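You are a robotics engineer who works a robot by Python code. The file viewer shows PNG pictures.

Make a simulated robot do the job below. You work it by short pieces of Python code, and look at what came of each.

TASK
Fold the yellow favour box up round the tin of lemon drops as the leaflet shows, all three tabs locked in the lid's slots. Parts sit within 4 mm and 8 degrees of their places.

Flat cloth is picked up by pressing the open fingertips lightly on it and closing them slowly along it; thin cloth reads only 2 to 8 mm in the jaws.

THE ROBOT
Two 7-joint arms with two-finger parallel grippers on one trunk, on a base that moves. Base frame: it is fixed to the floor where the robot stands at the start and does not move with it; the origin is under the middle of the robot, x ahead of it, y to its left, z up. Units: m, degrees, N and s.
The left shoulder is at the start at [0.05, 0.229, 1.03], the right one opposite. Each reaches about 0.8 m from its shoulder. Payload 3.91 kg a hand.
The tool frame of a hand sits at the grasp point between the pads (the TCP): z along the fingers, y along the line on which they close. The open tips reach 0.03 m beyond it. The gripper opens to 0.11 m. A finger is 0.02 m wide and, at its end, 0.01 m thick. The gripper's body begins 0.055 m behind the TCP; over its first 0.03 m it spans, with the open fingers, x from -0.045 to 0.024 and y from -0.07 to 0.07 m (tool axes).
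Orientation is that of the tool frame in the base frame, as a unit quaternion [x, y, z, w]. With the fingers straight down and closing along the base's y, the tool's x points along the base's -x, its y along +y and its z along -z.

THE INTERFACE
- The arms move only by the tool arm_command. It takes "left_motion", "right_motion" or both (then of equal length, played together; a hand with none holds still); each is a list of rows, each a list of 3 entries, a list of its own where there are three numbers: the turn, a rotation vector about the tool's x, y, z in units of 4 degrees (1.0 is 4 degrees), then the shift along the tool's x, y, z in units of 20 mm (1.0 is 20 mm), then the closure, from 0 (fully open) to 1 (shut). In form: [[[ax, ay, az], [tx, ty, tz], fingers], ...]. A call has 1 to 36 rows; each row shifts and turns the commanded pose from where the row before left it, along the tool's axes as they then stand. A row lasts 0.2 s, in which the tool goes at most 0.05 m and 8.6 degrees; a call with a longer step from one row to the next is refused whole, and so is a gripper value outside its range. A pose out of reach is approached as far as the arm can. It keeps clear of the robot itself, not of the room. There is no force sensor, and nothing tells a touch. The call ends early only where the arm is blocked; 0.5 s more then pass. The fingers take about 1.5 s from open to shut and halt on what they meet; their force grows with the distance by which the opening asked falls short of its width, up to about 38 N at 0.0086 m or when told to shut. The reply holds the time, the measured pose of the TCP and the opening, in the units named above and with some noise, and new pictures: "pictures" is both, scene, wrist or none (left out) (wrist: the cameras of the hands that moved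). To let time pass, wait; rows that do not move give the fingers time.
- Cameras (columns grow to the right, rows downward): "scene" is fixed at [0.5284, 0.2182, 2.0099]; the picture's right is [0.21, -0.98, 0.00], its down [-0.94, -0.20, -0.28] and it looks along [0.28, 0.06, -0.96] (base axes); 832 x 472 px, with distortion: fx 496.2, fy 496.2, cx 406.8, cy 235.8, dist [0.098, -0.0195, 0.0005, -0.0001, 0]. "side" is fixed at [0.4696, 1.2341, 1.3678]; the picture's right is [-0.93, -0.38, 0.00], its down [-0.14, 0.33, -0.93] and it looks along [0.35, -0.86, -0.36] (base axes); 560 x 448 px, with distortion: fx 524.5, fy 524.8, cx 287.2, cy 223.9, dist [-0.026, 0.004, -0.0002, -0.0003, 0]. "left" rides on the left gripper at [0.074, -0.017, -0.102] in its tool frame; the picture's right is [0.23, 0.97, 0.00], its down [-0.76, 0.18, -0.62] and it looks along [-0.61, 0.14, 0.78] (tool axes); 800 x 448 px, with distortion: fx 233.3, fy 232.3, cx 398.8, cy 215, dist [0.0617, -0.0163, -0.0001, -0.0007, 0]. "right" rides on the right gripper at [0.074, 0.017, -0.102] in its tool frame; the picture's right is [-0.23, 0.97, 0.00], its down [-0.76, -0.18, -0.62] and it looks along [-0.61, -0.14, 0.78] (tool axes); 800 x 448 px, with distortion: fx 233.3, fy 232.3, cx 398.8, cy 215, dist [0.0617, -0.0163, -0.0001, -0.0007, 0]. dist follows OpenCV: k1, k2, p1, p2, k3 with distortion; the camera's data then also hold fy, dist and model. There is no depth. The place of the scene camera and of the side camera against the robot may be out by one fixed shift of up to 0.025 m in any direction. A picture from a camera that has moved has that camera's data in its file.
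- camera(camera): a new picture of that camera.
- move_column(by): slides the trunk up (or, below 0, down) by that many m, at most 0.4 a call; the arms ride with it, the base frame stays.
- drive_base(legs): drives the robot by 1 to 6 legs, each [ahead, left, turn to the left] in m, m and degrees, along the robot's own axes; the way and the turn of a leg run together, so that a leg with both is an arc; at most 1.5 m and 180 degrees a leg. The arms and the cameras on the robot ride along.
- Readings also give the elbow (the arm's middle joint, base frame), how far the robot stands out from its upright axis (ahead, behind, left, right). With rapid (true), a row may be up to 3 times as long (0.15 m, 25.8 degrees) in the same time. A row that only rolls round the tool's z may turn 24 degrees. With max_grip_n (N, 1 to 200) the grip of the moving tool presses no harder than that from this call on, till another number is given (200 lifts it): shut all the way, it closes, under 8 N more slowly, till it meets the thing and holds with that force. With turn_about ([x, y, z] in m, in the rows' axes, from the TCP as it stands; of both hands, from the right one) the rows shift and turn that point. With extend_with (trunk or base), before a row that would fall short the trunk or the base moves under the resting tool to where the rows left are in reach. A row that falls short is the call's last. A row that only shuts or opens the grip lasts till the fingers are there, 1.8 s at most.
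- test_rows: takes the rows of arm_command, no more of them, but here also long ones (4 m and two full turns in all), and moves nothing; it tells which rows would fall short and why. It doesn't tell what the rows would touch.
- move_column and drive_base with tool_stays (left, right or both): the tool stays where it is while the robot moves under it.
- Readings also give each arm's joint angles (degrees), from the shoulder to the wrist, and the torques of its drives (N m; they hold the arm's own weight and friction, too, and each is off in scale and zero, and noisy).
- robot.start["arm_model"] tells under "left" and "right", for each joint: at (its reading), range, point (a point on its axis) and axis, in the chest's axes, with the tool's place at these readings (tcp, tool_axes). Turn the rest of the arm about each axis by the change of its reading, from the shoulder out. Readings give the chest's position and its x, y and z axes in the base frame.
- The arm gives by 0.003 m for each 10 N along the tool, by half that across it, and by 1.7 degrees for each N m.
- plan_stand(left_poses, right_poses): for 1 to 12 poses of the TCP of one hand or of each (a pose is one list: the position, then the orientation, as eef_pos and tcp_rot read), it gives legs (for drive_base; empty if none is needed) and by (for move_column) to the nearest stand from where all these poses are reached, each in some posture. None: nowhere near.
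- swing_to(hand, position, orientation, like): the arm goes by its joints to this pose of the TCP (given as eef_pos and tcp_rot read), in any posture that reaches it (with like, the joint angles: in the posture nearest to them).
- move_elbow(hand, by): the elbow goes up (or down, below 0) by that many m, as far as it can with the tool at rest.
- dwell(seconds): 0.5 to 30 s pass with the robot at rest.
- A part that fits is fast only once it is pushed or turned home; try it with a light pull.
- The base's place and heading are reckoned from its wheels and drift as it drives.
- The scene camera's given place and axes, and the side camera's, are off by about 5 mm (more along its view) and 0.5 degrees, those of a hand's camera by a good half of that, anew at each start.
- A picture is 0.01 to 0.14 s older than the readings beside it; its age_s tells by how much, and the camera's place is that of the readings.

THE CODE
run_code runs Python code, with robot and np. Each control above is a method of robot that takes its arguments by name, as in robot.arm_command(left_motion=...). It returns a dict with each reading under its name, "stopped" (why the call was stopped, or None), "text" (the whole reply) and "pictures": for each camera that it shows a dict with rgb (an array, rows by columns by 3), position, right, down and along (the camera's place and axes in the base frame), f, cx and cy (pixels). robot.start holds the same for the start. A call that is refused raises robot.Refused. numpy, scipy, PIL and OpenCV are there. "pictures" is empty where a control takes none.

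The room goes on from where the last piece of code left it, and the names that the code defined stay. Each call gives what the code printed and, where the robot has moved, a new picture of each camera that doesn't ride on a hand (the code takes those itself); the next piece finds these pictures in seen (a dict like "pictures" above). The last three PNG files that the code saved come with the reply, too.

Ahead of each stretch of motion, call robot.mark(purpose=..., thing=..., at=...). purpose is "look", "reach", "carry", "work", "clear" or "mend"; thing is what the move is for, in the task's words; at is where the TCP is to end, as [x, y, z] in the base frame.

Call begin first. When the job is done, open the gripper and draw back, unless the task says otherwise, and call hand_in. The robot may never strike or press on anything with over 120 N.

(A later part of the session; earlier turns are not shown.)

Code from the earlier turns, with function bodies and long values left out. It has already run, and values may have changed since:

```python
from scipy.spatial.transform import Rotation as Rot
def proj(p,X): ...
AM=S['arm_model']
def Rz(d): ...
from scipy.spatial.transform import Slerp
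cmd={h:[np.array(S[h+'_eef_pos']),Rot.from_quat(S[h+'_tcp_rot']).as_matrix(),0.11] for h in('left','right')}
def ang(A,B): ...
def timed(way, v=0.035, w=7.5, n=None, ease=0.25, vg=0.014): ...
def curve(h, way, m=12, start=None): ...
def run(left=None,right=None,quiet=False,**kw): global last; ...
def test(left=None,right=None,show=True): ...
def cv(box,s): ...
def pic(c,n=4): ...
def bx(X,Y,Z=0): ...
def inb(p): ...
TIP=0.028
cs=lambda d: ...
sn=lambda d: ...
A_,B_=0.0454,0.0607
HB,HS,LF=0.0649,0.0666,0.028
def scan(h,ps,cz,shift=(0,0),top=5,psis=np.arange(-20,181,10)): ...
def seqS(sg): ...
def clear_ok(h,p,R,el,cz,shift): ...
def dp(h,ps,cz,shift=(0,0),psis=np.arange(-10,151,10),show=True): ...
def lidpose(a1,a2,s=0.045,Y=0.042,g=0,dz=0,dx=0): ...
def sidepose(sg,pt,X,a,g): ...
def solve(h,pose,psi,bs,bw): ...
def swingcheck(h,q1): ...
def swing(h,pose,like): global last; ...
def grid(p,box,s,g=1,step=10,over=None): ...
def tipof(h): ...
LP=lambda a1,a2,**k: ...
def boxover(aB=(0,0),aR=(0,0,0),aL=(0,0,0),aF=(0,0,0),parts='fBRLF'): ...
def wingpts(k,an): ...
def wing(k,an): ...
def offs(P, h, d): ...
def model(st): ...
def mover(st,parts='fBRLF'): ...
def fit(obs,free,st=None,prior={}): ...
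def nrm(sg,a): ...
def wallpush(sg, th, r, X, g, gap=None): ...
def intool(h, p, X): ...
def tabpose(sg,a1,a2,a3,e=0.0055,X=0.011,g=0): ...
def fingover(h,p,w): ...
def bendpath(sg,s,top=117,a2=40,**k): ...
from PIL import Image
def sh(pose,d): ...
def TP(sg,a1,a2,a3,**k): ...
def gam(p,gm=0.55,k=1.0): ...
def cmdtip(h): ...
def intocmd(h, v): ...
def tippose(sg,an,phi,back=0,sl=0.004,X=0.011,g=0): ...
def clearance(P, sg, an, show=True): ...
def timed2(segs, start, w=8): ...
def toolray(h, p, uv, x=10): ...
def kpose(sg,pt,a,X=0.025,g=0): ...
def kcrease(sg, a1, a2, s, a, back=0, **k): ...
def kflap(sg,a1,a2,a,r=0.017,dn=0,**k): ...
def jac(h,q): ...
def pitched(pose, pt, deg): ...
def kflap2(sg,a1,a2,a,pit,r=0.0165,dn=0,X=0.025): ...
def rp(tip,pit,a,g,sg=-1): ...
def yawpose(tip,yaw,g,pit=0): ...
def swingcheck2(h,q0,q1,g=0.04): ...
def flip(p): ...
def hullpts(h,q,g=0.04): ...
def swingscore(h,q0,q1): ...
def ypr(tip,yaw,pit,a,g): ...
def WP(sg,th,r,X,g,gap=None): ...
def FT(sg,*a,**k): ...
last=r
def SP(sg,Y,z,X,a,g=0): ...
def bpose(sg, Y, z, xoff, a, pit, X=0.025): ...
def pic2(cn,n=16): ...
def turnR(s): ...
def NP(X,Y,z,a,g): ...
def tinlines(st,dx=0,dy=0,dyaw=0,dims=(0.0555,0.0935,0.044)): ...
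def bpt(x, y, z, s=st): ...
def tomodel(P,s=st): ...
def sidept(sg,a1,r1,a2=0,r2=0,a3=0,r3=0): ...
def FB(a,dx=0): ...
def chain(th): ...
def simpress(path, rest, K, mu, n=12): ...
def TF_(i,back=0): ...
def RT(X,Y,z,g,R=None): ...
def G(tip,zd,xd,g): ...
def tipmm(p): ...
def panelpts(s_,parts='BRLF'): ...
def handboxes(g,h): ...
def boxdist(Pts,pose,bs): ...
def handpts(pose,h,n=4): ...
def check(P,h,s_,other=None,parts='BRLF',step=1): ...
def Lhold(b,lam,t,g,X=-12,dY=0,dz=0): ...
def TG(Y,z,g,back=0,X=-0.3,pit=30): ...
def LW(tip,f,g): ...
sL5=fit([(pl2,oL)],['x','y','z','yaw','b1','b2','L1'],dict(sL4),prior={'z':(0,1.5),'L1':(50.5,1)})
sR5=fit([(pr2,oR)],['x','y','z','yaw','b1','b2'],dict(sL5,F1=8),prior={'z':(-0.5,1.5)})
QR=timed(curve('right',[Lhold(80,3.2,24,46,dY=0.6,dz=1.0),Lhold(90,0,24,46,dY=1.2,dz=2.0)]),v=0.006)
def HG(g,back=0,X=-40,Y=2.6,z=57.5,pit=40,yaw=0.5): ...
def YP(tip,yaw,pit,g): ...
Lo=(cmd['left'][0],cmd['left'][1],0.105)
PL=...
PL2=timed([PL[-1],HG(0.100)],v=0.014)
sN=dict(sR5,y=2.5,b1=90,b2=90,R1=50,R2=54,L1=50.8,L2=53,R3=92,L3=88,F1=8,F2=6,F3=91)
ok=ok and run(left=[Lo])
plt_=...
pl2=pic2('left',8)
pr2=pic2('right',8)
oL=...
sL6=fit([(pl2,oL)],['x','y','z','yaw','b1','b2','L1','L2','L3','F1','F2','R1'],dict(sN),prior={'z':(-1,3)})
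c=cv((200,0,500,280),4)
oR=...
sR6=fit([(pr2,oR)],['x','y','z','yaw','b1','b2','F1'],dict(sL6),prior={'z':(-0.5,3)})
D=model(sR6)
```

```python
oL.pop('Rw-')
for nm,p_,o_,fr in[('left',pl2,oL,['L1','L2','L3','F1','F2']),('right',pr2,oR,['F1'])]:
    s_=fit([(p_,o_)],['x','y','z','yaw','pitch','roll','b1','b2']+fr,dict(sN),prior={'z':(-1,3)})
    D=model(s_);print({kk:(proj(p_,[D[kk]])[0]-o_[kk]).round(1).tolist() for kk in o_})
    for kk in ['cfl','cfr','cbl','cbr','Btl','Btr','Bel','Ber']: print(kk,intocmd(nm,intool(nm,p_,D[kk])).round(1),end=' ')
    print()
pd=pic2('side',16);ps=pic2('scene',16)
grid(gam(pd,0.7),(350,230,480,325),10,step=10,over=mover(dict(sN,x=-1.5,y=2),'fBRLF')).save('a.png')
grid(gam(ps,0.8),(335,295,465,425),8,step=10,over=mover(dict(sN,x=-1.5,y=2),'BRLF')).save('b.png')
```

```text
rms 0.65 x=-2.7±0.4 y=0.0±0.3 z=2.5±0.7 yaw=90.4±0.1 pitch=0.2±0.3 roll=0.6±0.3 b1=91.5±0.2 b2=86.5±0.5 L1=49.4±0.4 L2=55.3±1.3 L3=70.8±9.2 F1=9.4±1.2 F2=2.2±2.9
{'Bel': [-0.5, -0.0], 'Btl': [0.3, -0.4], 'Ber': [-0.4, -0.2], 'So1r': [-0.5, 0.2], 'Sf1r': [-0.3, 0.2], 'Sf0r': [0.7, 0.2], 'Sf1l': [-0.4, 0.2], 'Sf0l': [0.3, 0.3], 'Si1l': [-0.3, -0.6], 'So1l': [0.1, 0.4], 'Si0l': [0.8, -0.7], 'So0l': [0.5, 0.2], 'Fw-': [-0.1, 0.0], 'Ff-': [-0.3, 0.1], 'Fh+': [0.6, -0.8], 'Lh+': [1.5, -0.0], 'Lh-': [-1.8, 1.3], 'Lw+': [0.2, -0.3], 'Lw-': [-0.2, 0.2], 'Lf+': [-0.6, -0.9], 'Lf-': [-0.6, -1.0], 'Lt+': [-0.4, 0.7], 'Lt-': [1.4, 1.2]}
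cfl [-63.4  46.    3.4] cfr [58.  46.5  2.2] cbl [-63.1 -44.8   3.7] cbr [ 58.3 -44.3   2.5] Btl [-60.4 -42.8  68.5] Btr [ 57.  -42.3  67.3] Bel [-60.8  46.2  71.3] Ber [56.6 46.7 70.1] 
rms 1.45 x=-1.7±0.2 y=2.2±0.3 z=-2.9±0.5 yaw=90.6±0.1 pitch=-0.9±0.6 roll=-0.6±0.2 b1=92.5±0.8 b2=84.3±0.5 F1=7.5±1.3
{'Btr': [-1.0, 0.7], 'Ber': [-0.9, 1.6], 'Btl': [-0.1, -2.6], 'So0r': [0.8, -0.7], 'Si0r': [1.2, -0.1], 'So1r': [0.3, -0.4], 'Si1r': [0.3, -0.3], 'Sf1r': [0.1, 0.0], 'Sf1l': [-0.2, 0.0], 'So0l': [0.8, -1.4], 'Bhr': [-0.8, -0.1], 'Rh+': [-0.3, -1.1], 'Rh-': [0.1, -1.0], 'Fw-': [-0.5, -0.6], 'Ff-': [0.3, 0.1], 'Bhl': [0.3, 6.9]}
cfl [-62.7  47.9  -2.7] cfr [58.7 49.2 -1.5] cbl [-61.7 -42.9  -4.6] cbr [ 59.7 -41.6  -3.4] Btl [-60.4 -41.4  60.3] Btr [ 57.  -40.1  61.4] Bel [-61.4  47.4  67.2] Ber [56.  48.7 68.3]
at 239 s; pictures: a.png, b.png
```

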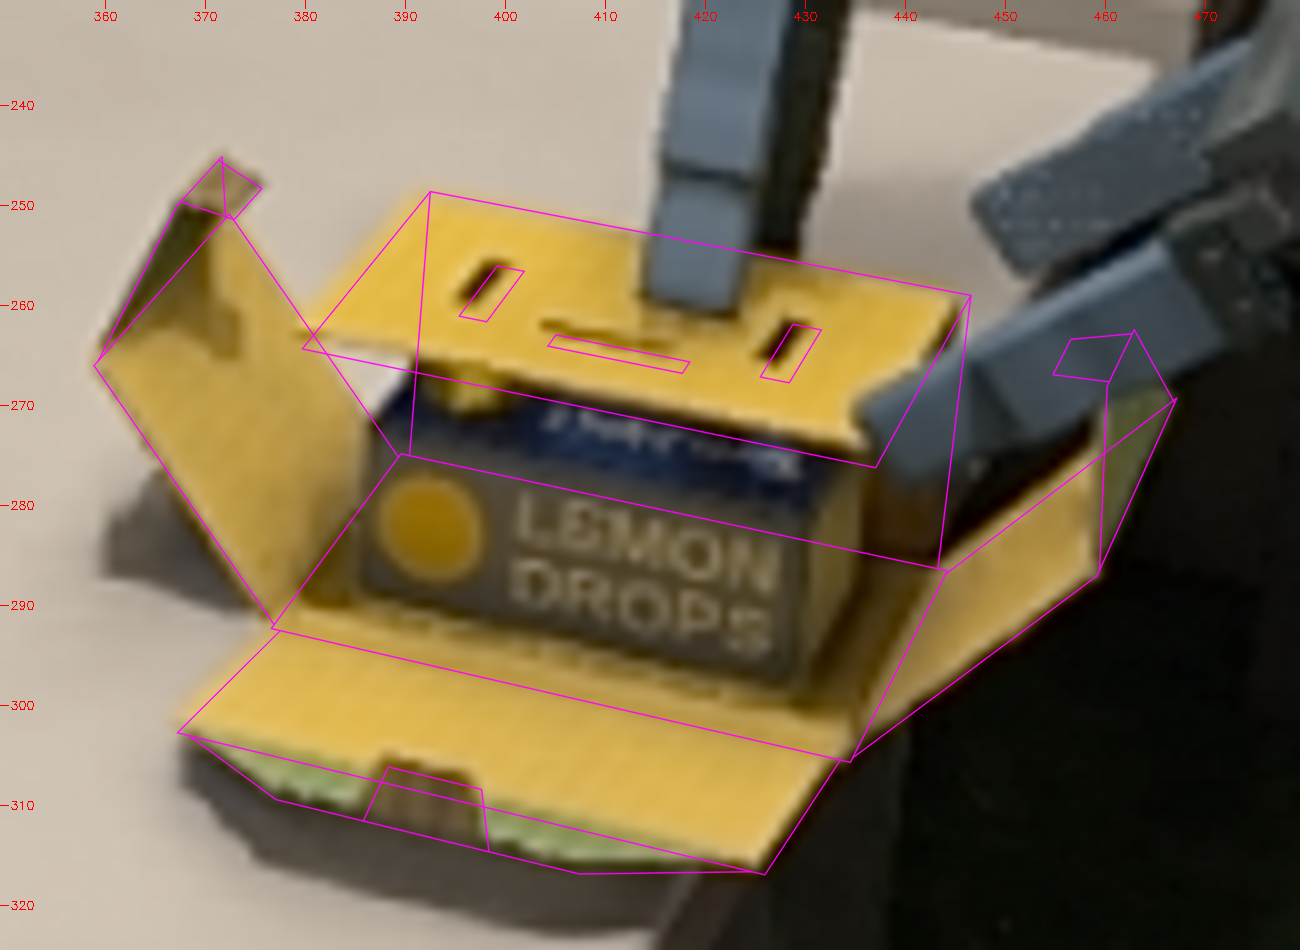

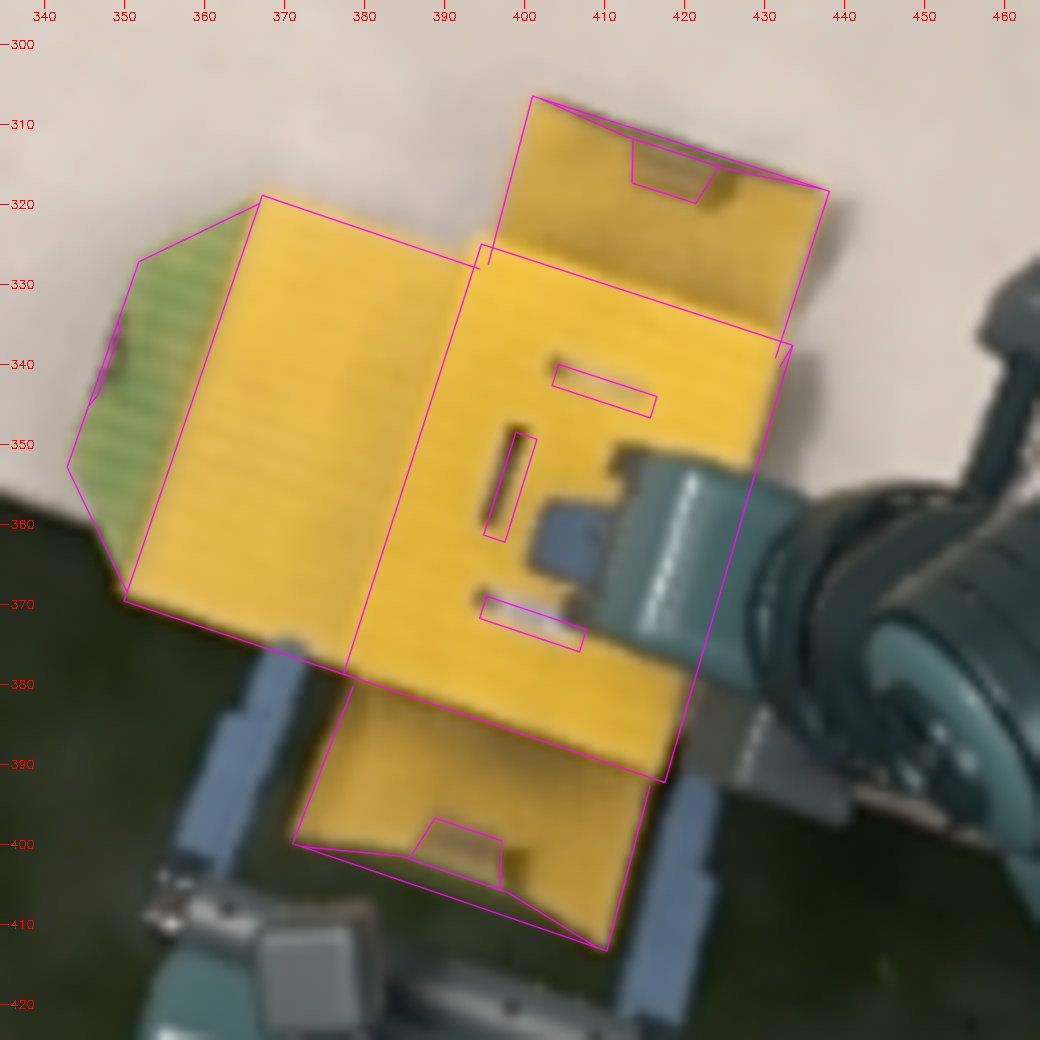

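```python
H1=HG(0.100,X=-38.5,Y=0.0,z=59)
PL2=timed([tuple(cmd['left']),H1],v=0.014)
QR=timed([tuple(cmd['right']),Lhold(90,0,24,46,dY=0.0,dz=0.7)],v=0.001)
sN=dict(sN,x=-2,y=1.2);check(PL2,'left',sN,other=[QR[-1]]);print(len(QR))
robot.mark(purpose='mend',thing='lid of the favour box, to hold it across',at=H1[0].tolist())
ok=run(left=PL2,right=QR)
if ok: run(left=[(H1[0],H1[1],0.0)],max_grip_n=12)
pl2=pic2('left',8)
grid(gam(pl2,1.0),(220,0,600,280),3.5,step=20).save('a.png')
pd=pic2('side',12)
grid(gam(pd,0.7),(350,230,480,325),10,step=10,over=mover(dict(sN,x=-1.5,y=2),'fBRLF')).save('b.png')
```

```text
left 10/55/t74/o33 4/47/t68/o27 5/35/t60/o18 5/28/t55/o12 5/25/t54/o10
4
t 240.2 rows 5 chest [0.0536, 0.332, 1.0296]
left p [0.5422 0.2437 0.929 ] dev mm [-0.7  1.9  0. ] deg [ 0.1 -0.   0. ] grip 0.1006 
   q [114.5, 6.0, -109.7, 104.9, -120.9, 77.4, 107.3] tq [11.54, 2.96, 5.88, -1.91, -0.76, 0.26, 0.03] elb [0.4125, 0.5384, 1.1527]
right p [0.5864 0.2018 0.935 ] dev mm [-0.6 -0.5  1.6] deg [-0.3 -0.  -0.1] grip 0.0455 
   q [86.8, 26.2, -69.8, 75.7, 97.9, -89.4, -129.8] tq [15.62, -0.68, 5.38, 2.15, 0.36, 0.26, 0.1] elb [0.3515, -0.0484, 1.0237]
t 241.6 rows 1 chest [0.0536, 0.332, 1.0296]
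left p [0.5422 0.2437 0.9289] dev mm [-0.7  1.9 -0.1] deg [0.2 0.1 0.2] grip 0.0887 
   q [114.5, 6.1, -109.7, 104.9, -120.9, 77.4, 107.3] tq [11.57, 2.49, 6.21, -2.27, -0.72, 0.26, 0.0] elb [0.4125, 0.5384, 1.1527]
at 242 s; pictures: scene, side, a.png, b.png
```

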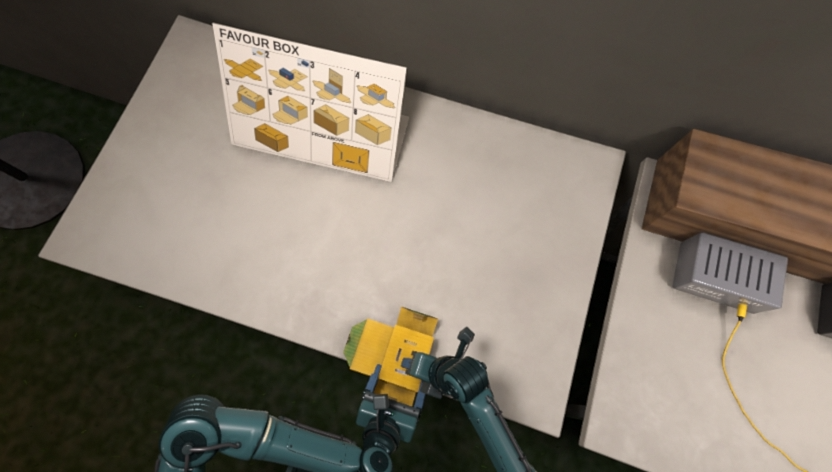

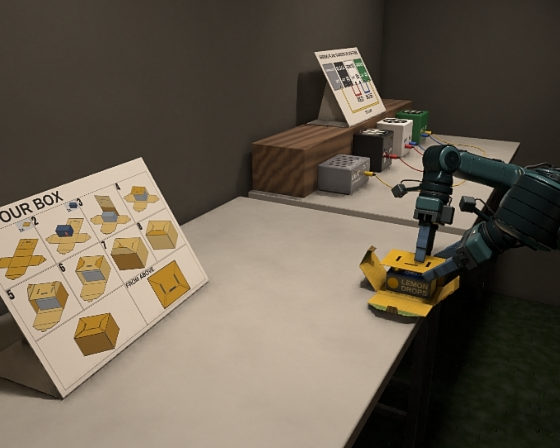

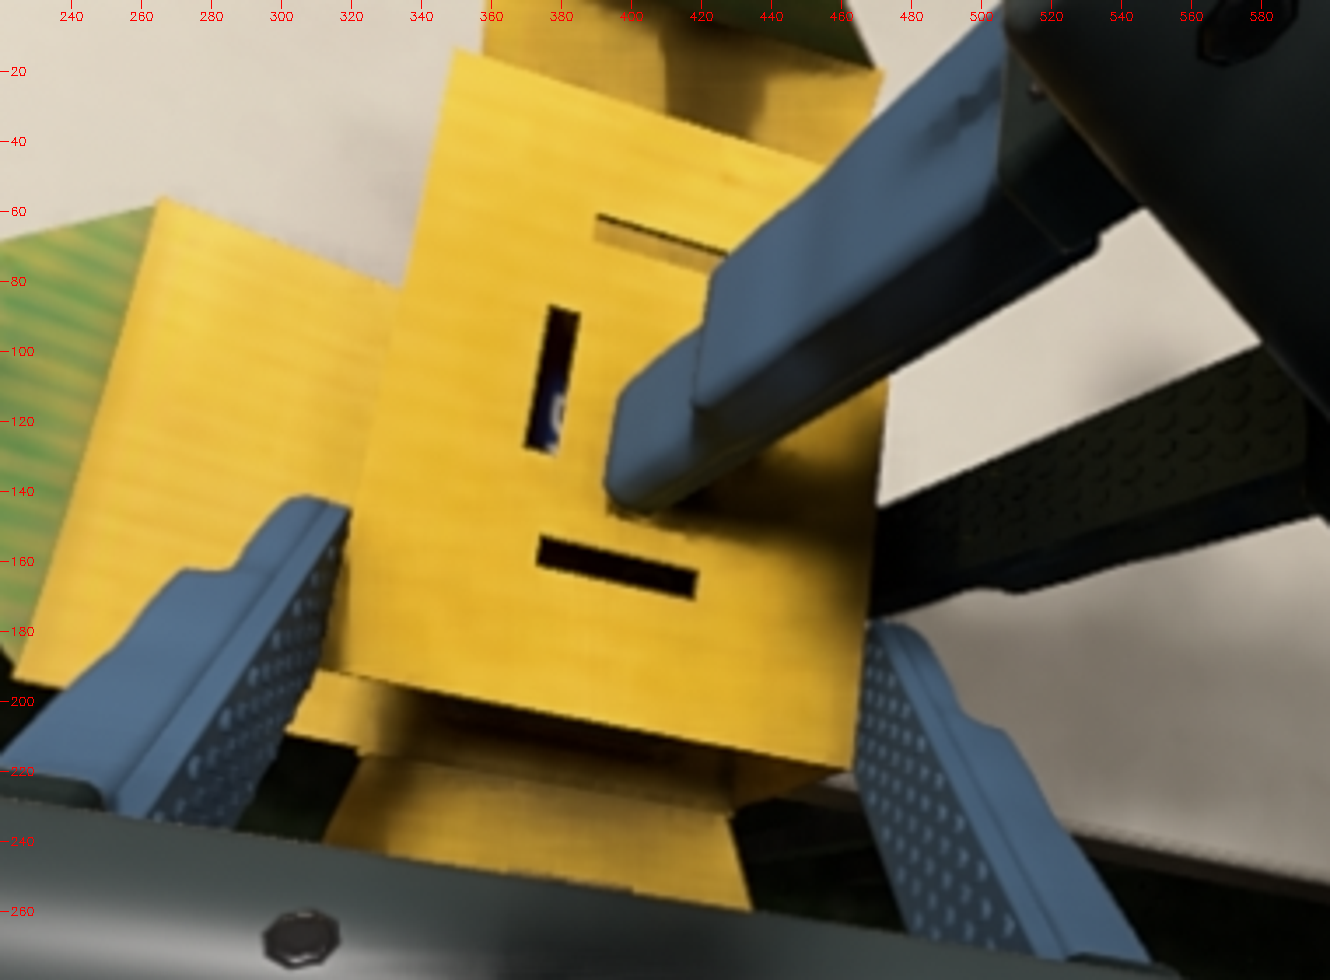

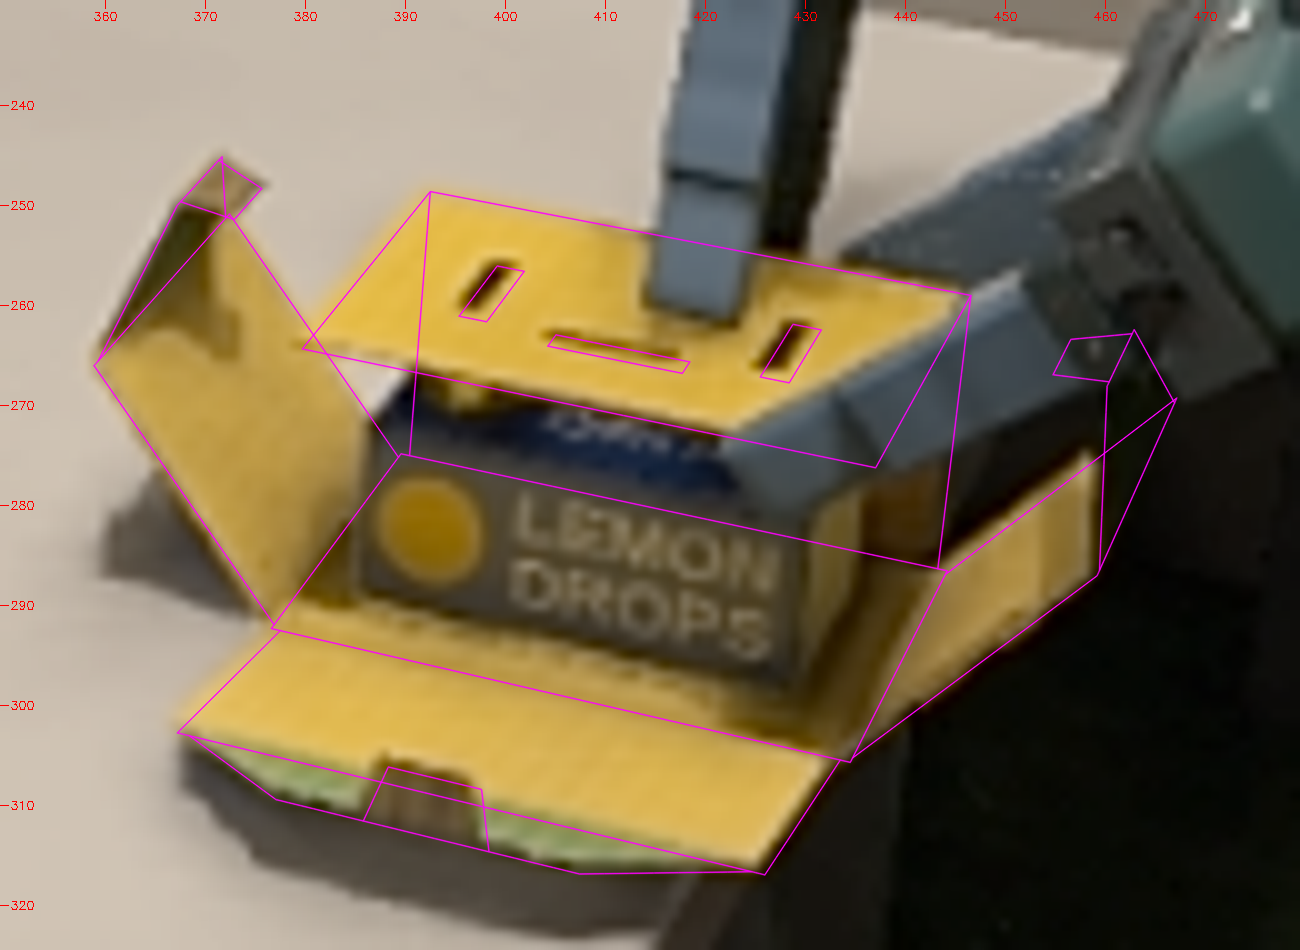

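```python
c=cv((220,0,600,280),3.5)
oL={'Btl':c(850,770),'Ber':c(453,47),'So1r':c(599,213),'Si1r':c(595,240),'Sf1r':c(551,304),'Sf0r':c(581,314),'Sf1l':c(524,447),'Sf0l':c(558,456),'Si1l':c(541,534),'So1l':c(536,564),'Si0l':c(699,571),'So0l':c(696,601),'Fw-':c(160,196),'Fw+':c(12,679),'Fh+':c(356,747),'Lh+':c(360,755),'Lh-':c(731,815),'Rw-':c(884,70),'Bhl':c(736,808)}
sL7=fit([(pl2,oL)],['x','y','z','yaw','b1','b2','F1','R1'],dict(sN),prior={'z':(-1,3)})
D=model(sL7)
for kk in ['cfl','cfr','cbl','cbr','Btl','Bel','Ber']: print(kk,intocmd('left',intool('left',pl2,D[kk])).round(1),(inb(D[kk])*1000).round(1))
CB=np.array([-1.8,2.4,-1.3]);YAW=0.5
def edgept(sx,a1,a2,r,dn=0):
    # point on the flap's outer face, box frame mm; sx=+1 far wall, -1 near wall
    a=a1+a2;o=B_*1000+HS*1000*cs(a1)+r*cs(a)+(0.6+dn)*sn(a);z=HS*1000*sn(a1)+r*sn(a)-(0.6+dn)*cs(a)
    return CB+Rz(YAW)@[sx*o,0,z]
def EP(e,pit,g=0):
    # shut fingers pitched down along +X; e lies at the tip's lower near edge
    zd=Rz(YAW)@np.array([cs(pit),0,-sn(pit)]);xd=Rz(YAW)@np.array([sn(pit),0,cs(pit)]);return G(np.array(e)+9.6*xd,zd,xd,g)
e0=edgept(1,50,54,17);print(e0,edgept(1,50,54,27.5))
Rn=cmd['right'][1];R1_=EP(e0,70)[1];slr=Slerp([0,1],Rot.from_matrix([Rn,R1_]));print(ang(Rn,R1_))
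def RW(tip,f,g): R=slr(f).as_matrix();return (bx(*(np.array(tip)/1000))-TIP*R[:,2],R,g)
t0=cmdtip('right');print(t0)
QA=timed(curve('right',[RW(t0+[0.5,-5,14],0.03,0.046),RW((8,-22,93),0.25,0.032),RW((55,-8,103),0.65,0.004),RW((98,2.5,99),0.95,0),EP(e0+[9,0,17],70)]),v=0.022,w=7)
EQ=[(50,54,17,70),(61,58,17,71),(71.5,62,17,72),(80,65.5,17,73),(84.5,68,17,74)]
QB=timed2([([EP(e0+[7,0,4],70),EP(e0+[2,0,0],70)],0.008),([EP(edgept(1,*x[:3]),x[3]) for x in EQ[1:]],0.009)],QA[-1])
print([(tipmm(p).round().astype(int).tolist(),round(p[2]*1000)) for p in QA+QB])
check(QA+QB[:4],'right',sN,other=[tuple(H1[:2])+(0.0887,)]);check([QB[-1],EP(edgept(1,90,90,20),77)],'right',sN,other=[tuple(H1[:2])+(0.0887,)],parts='B')
r=test(right=QA+QB+[EP(edgept(1,90,90,20),77)])
```

```text
rms 0.54 x=-2.9±0.2 y=0.8±0.3 z=1.4±0.6 yaw=90.2±0.1 b1=89.4±0.3 b2=90.3±0.4 F1=8.4±0.8 R1=48.8±2.8
cfl [-62.6  46.9   0.8] [-63.8  45.9   1.4]
cfr [58.8 47.4  0.7] [57.6 46.4  1.4]
cbl [-62.2 -43.9   0.8] [-63.4 -44.9   1.4]
cbr [ 59.2 -43.4   0.8] [ 58.  -44.4   1.4]
Btl [-60.2 -44.6  65.7] [-61.4 -45.6  66.3]
Bel [-60.6  44.5  66.1] [-61.8  43.5  66.7]
Ber [56.8 45.  66.1] [55.6 44.  66.7]
[98.1754  3.2725 66.3587] [95.6353  3.2503 76.5468]
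31.083399844957874
[-12.     -23.4885  55.8451]
[([-12, -25, 60], 46), ([-11, -29, 72], 45), ([0, -25, 88], 36), ([19, -19, 97], 25), ([40, -12, 102], 12), ([61, -6, 103], 3), ([82, 0, 101], 1), ([103, 3, 97], 0), ([113, 3, 90], 0), ([116, 3, 87], 0), ([116, 3, 85], 0), ([116, 3, 79], 0), ([113, 3, 72], 0), ([105, 3, 70], 0), ([96, 3, 74], 0), ([87, 3, 76], 0), ([78, 3, 78], 0), ([69, 3, 77], 0), ([62, 3, 77], 0), ([60, 3, 76], 0)]
right 2/71/t49/o10 5/83/t62/o9 15/95/t80/o10 26/101/t92/o21 33/104/t99/o35 34/103/t101/o48 26/100/t100/o61 17/96/t96/o73 13/88/t88/o79 13/84/t86/o80 13/82/t84/o79 10/77/t78/o77 5/70/t70/o72 0/69/t69/o65
right 9/79/t76/o35 1/74/t68/o30
every row is in reach
at 242 s; pictures: scene, side
```

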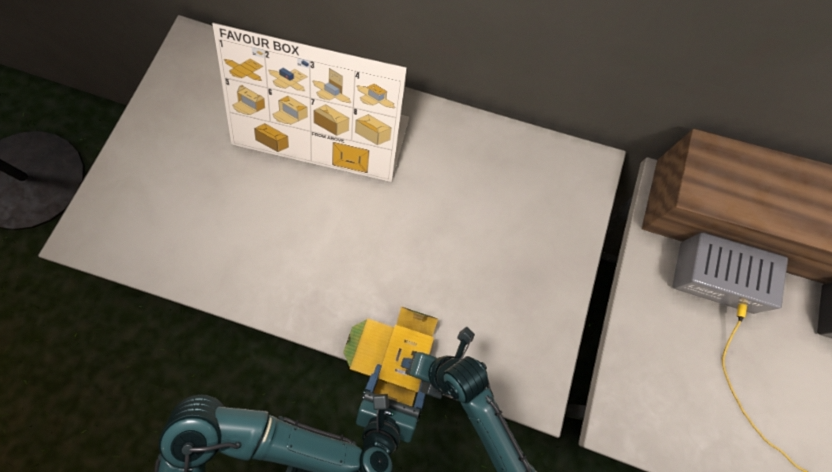

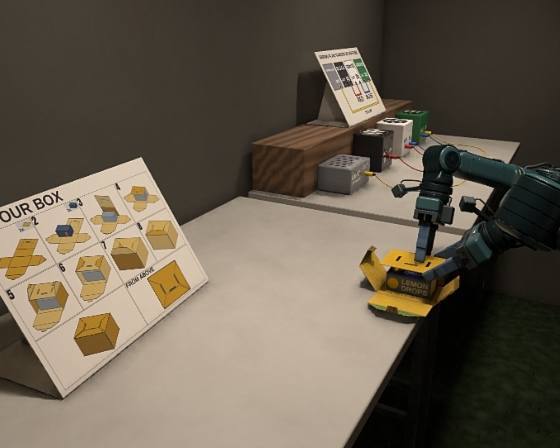

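```python
QA=timed(curve('right',[RW(t0+[0.5,-6,14],0.03,0.046),RW((8,-22,93),0.25,0.045),RW((55,-8,103),0.65,0.012),RW((98,2.5,99),0.95,0),EP(e0+[9,0,17],70)]),v=0.022,w=7)
print([(tipmm(p).round().astype(int).tolist(),round(p[2]*1000)) for p in QA])
robot.mark(purpose='mend',thing='right side wall of the favour box',at=QA[-1][0].tolist())
run(right=QA,max_grip_n=200)
pr2=pic2('right',8);pl2=pic2('left',8)
grid(gam(pr2,1.0),(240,100,560,300),4.2,step=20,over=mover(dict(sN,x=-1.8,y=2.4,z=-1.3),'BR')).save('a.png')
grid(gam(pl2,1.0),(300,0,560,200),5,step=20,over=mover(sL7,'BR')).save('b.png')
```

```text
[([-12, -26, 60], 46), ([-11, -30, 72], 46), ([1, -25, 88], 45), ([18, -19, 97], 37), ([38, -13, 102], 23), ([60, -7, 103], 11), ([81, 0, 101], 5), ([102, 3, 97], 0), ([113, 3, 90], 0), ([116, 3, 87], 0)]
t 244.0 rows 10 chest [0.054, 0.332, 1.0287]
right p [0.709  0.229  0.9665] dev mm [0.1 1.  1.5] deg [0.  0.2 0.1] grip 0.0 
   q [99.5, -1.9, -82.2, 35.1, 77.6, -86.0, -143.9] tq [17.62, 1.05, 3.37, 2.06, -0.15, 0.28, 0.05] elb [0.3872, 0.0979, 1.0812]
at 244 s; pictures: scene, side, a.png, b.png
```

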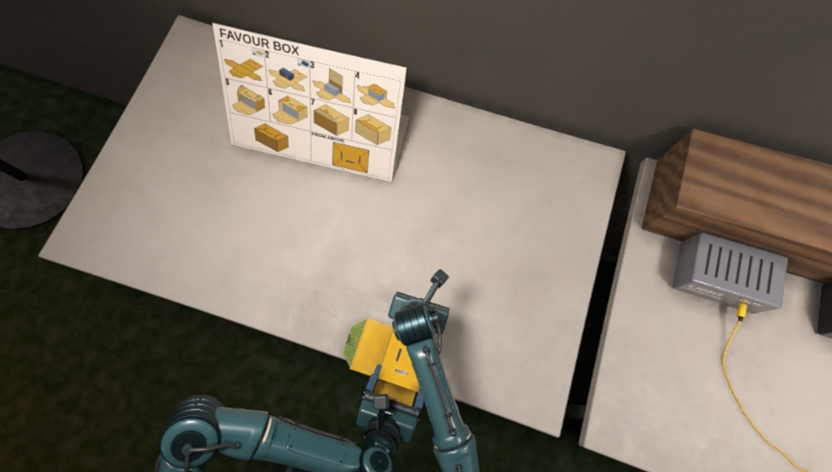

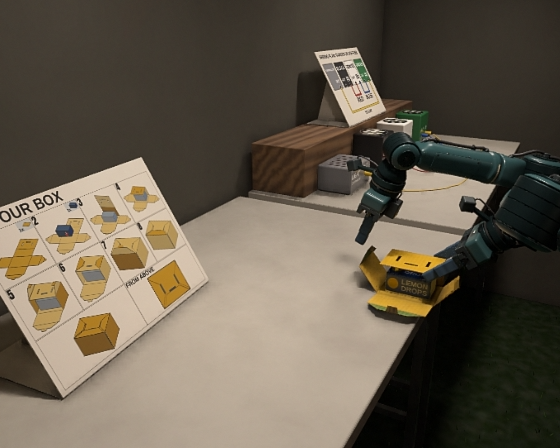

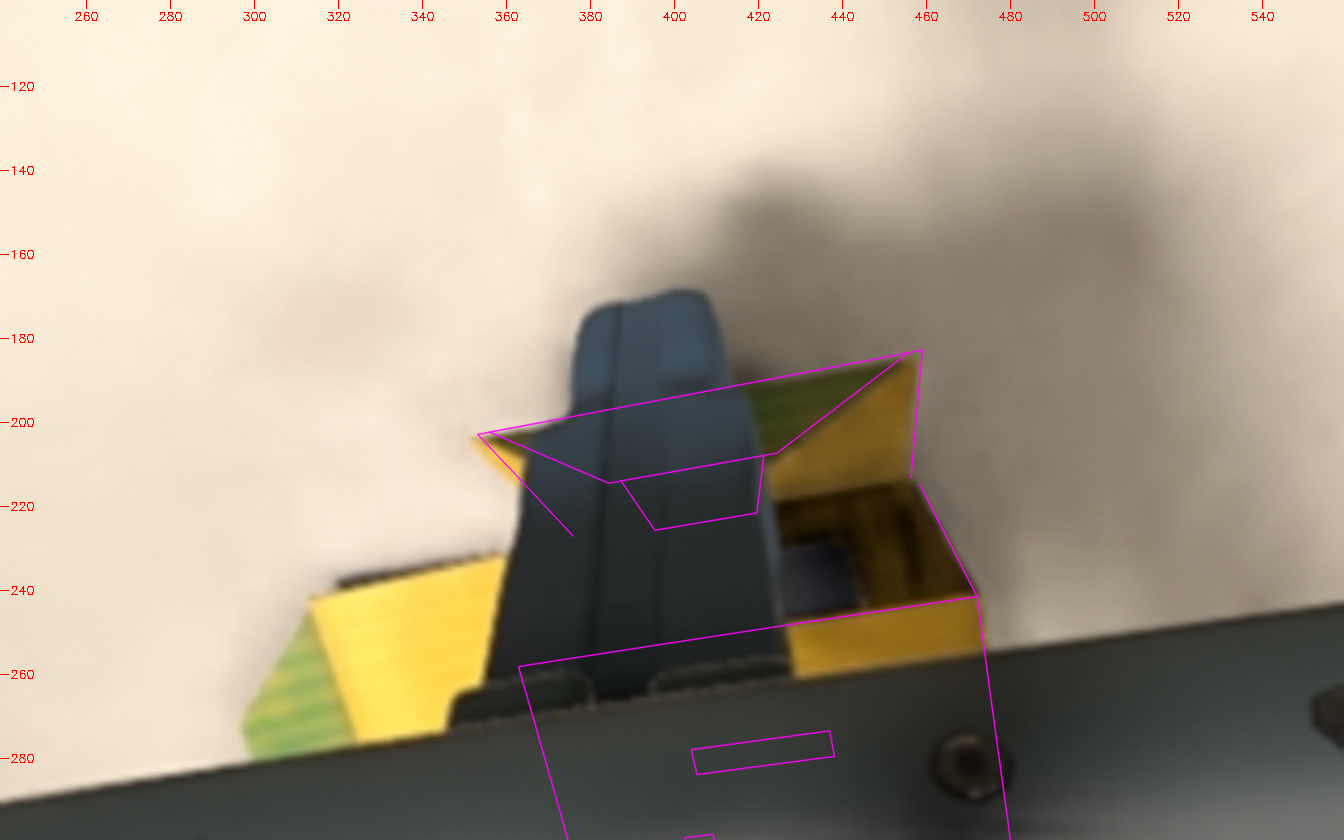

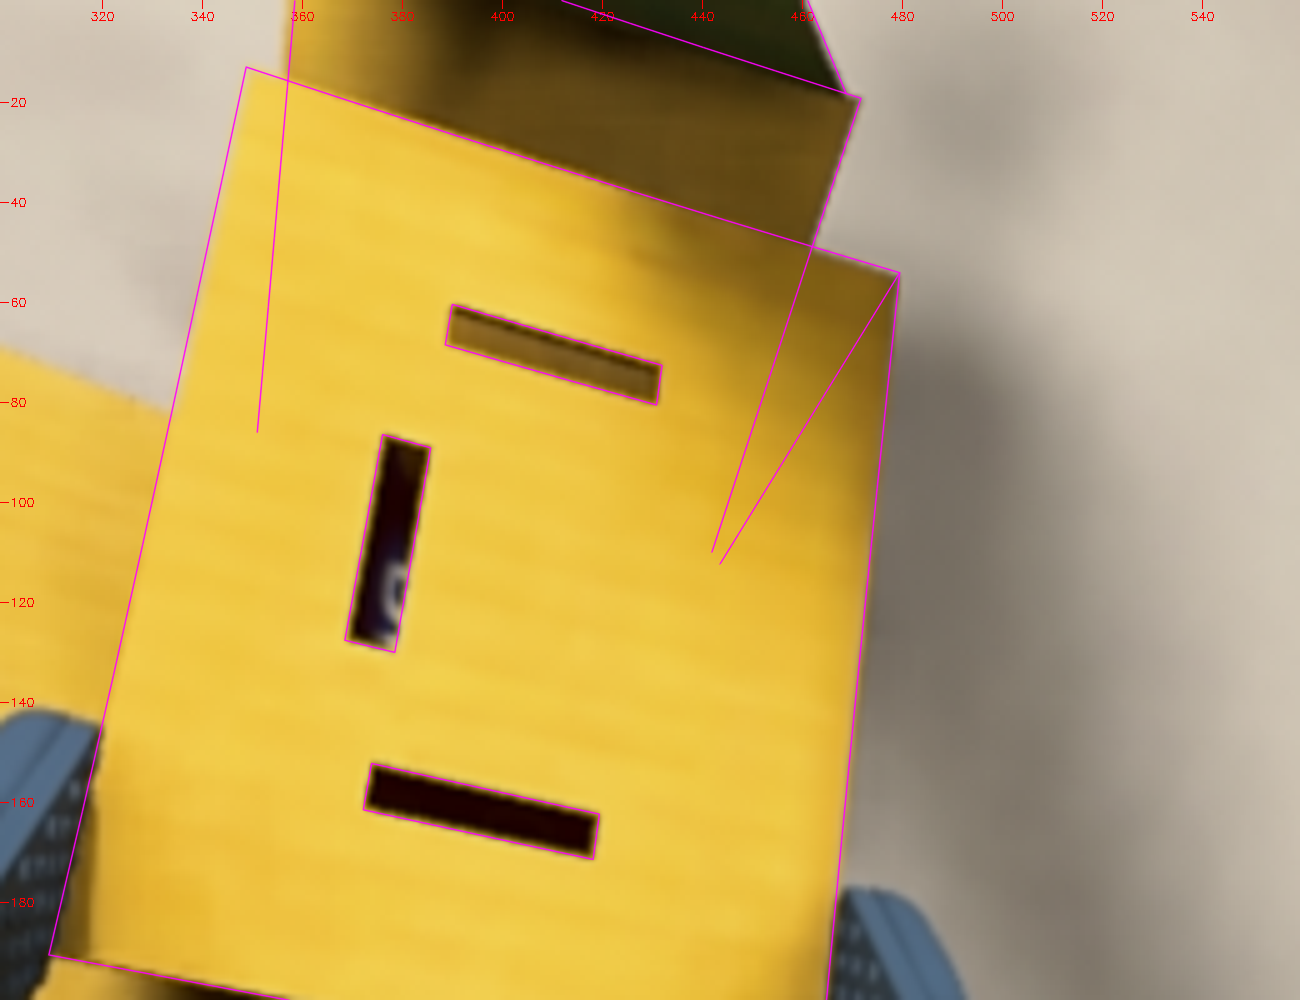

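```python
CB=np.array([-1.8,2.4,-1.6])
QB=timed2([([EP(e0+[7,0,4],70),EP(e0+[2,0,0],70)],0.008),([EP(edgept(1,*x[:3]),x[3]) for x in EQ[1:]],0.009)],tuple(cmd['right']))
robot.mark(purpose='mend',thing='right side wall and flap of the favour box',at=QB[-1][0].tolist())
run(right=QB)
pr2=pic2('right',8);pl2=pic2('left',12);pd=pic2('side',12)
sX=dict(sL7,R1=84.5,R2=68,R3=92)
A=np.array(grid(gam(pl2,0.8),(350,0,490,100),9,step=10));A2=np.array(grid(gam(pl2,0.8),(350,0,490,100),9,step=10,over=mover(sX,'R')))
Image.fromarray(A).save('a.png');Image.fromarray(A2).save('b.png')
grid(gam(pd,0.7),(365,235,425,285),16,step=10,over=mover(dict(sX,x=-1.5,y=2,z=0.3),'R')).save('c.png')
```

```text
t 246.5 rows 10 chest [0.0531, 0.332, 1.0307]
right p [0.6538 0.2336 0.9554] dev mm [-0.8  0.3  0.8] deg [-0.1  0.   0.1] grip 0.0 
   q [98.1, 8.1, -82.5, 58.6, 80.2, -91.2, -130.8] tq [16.48, 0.32, 4.61, 1.12, -0.1, 0.05, 0.01] elb [0.3836, 0.0423, 1.078]
at 246 s; pictures: scene, side, a.png, b.png, c.png
```

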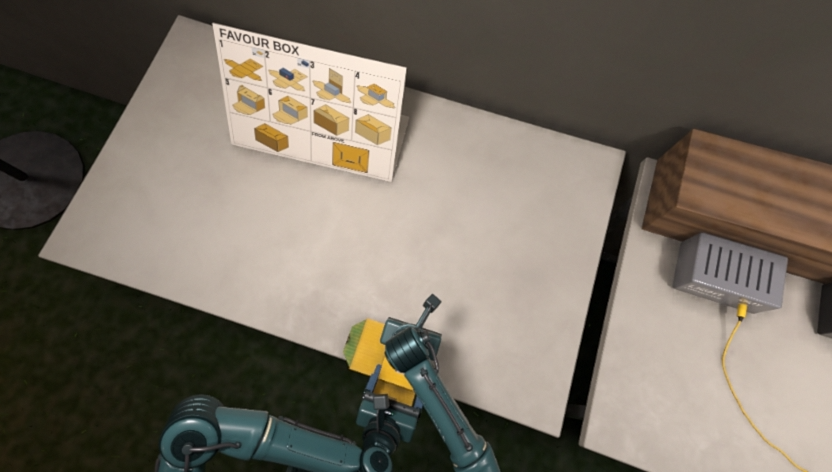

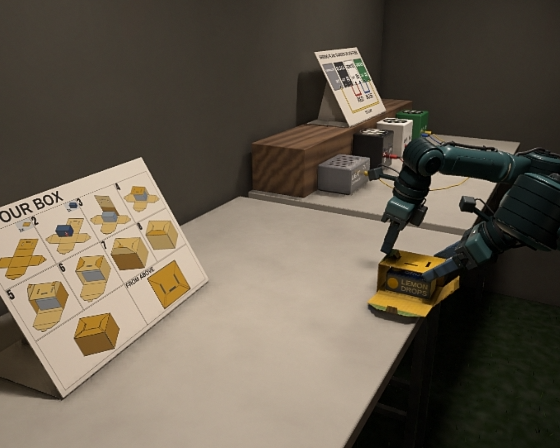

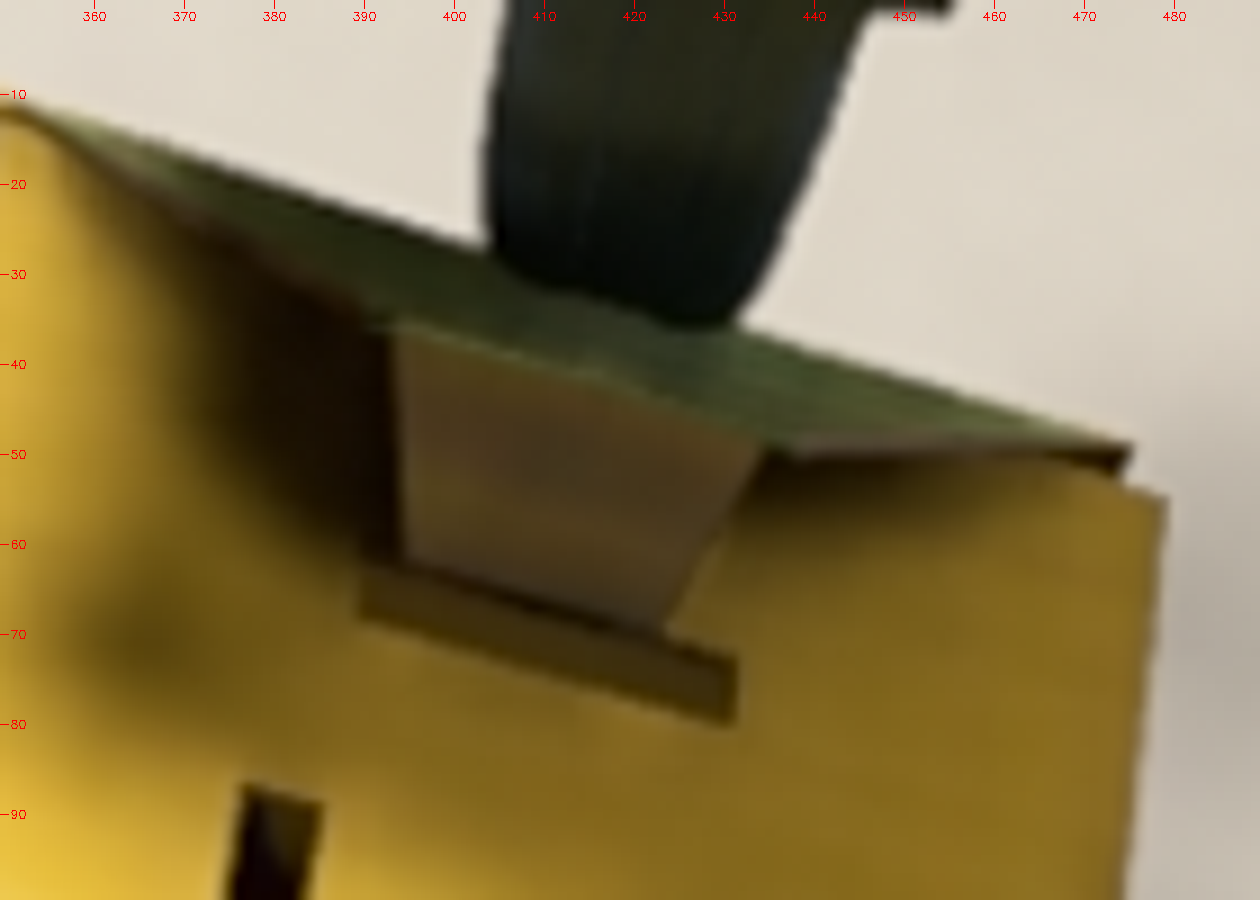

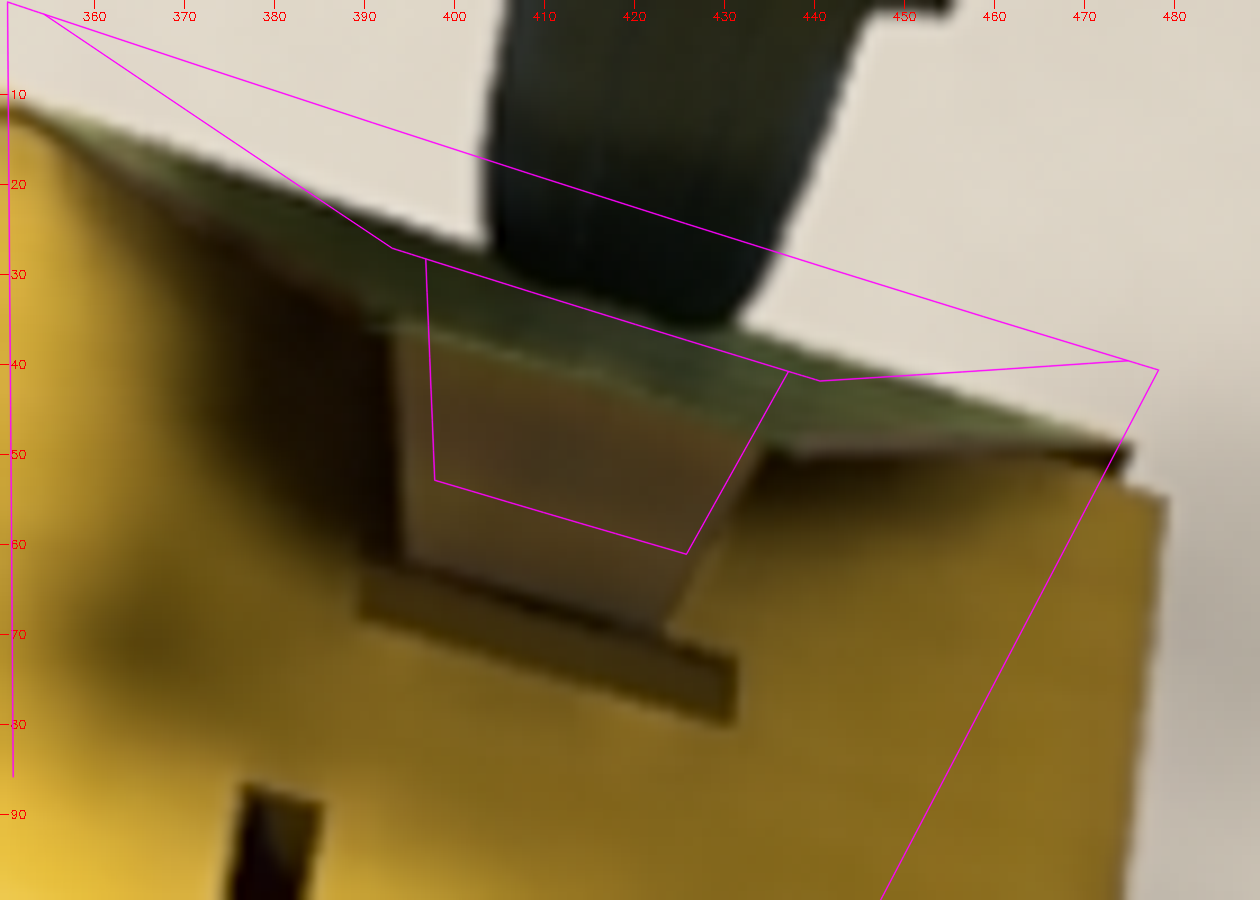

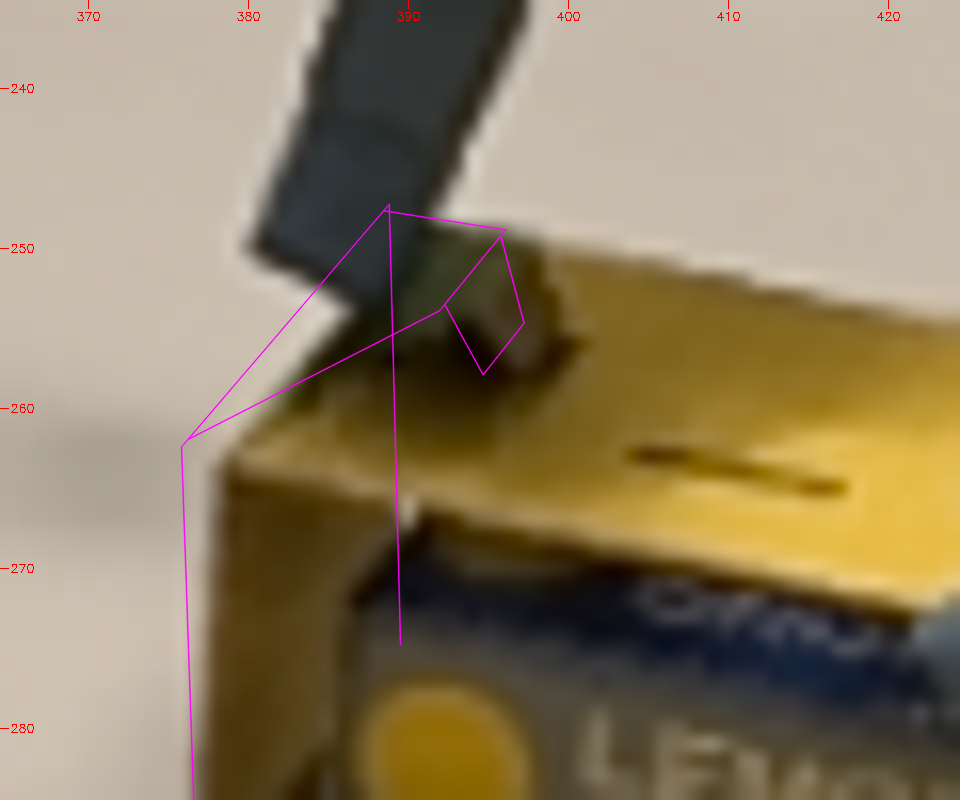

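```python
c=cv((350,0,490,100),9)
oL={'So0r':c(738,657),'Si0r':c(735,727),'Si1r':c(357,612),'Sf1r':c(245,782),'Sf0r':c(325,803),'Btr':c(1168,497),'Rw-':c(1133,446),'Rf+':c(366,325),'Rf-':c(797,455),'Rb+':c(391,333),'Rb-':c(768,449),'Rt+':c(405,556),'Rt-':c(664,631)}
sL8=fit([(pl2,oL)],['x','y','z','R1','R2','R3','b1','b2'],dict(sL7,R1=90,R2=62,R3=92),prior={'x':(sL7['x'],1.5),'y':(sL7['y'],1.5),'z':(sL7['z'],1),'b1':(89.4,.4),'b2':(90.3,.4),'R3':(92,4)})
D=model(sL8);print({kk:(proj(pl2,[D[kk]])[0]-oL[kk]).round(1).tolist() for kk in oL})
def tipvs(s_,w,a1,a2):
    D2=model(dict(s_,**{w+'1':a1,w+'2':a2}));m=D2[{'R':'Smr','L':'Sml','F':'Sf'}[w]]
    return ((inb((D2[w+'t+']+D2[w+'t-'])/2)-inb(m))*1000).round(1),((inb((D2[w+'b+']+D2[w+'b-'])/2)-inb(m))*1000).round(1)
for a1 in(sL8['R1'],90,89):
    for a2 in(sL8['R2'],66,69,72,80,90): print(round(a1,1),round(a2),*tipvs(sL8,'R',a1,a2))
grid(gam(pr2,0.8),(300,130,520,290),6,step=20,over=mover(dict(sL8,x=-1.8,y=2.4,z=-1.3),'BR')).save('a.png')
```

```text
rms 0.39 x=-3.1±0.6 y=1.6±0.2 z=1.0±0.6 R1=90.5±0.5 R2=60.5±1.3 R3=91.3±3.0 b1=88.6±0.2 b2=90.3±0.3
{'So0r': [0.4, 0.0], 'Si0r': [-0.4, 0.2], 'Si1r': [-0.5, 0.4], 'Sf1r': [-0.6, -0.6], 'Sf0r': [0.1, -0.1], 'Btr': [-0.2, -0.2], 'Rw-': [0.6, 0.1], 'Rf+': [-0.2, -0.0], 'Rf-': [0.1, 0.2], 'Rb+': [0.8, 0.2], 'Rb-': [-0.2, -0.2], 'Rt+': [0.4, 0.0], 'Rt-': [0.0, -0.1]}
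90.5 60 [-0.8  1.8  4. ] [ 4.5  1.8 14.2]
90.5 66 [-1.   1.8  1.2] [ 3.4  1.8 11.9]
90.5 69 [-0.9  1.8 -0.3] [ 2.8  1.8 10.5]
90.5 72 [-0.8  1.8 -1.9] [2.4 1.8 9.2]
90.5 80 [-0.2  1.8 -6. ] [1.5 1.8 5.4]
90.5 90 [  1.5   1.8 -10.8] [1.1 1.8 0.7]
90 60 [-0.2  1.8  4.3] [ 5.2  1.8 14.4]
90 66 [-0.4  1.8  1.5] [ 4.   1.8 12.1]
90 69 [-0.4  1.8 -0.1] [ 3.5  1.8 10.7]
90 72 [-0.3  1.8 -1.6] [3.  1.8 9.4]
90 80 [ 0.3  1.8 -5.7] [2.1 1.8 5.7]
90 90 [  1.9   1.8 -10.6] [1.6 1.8 0.9]
89 60 [1.  1.8 4.8] [ 6.6  1.8 14.8]
89 66 [0.8 1.8 2. ] [ 5.4  1.8 12.5]
89 69 [0.7 1.8 0.4] [ 4.8  1.8 11.2]
89 72 [ 0.8  1.8 -1.1] [4.3 1.8 9.8]
89 80 [ 1.4  1.8 -5.2] [3.3 1.8 6.1]
89 90 [  2.9   1.8 -10.1] [2.8 1.8 1.4]
at 246 s; pictures: a.png
```

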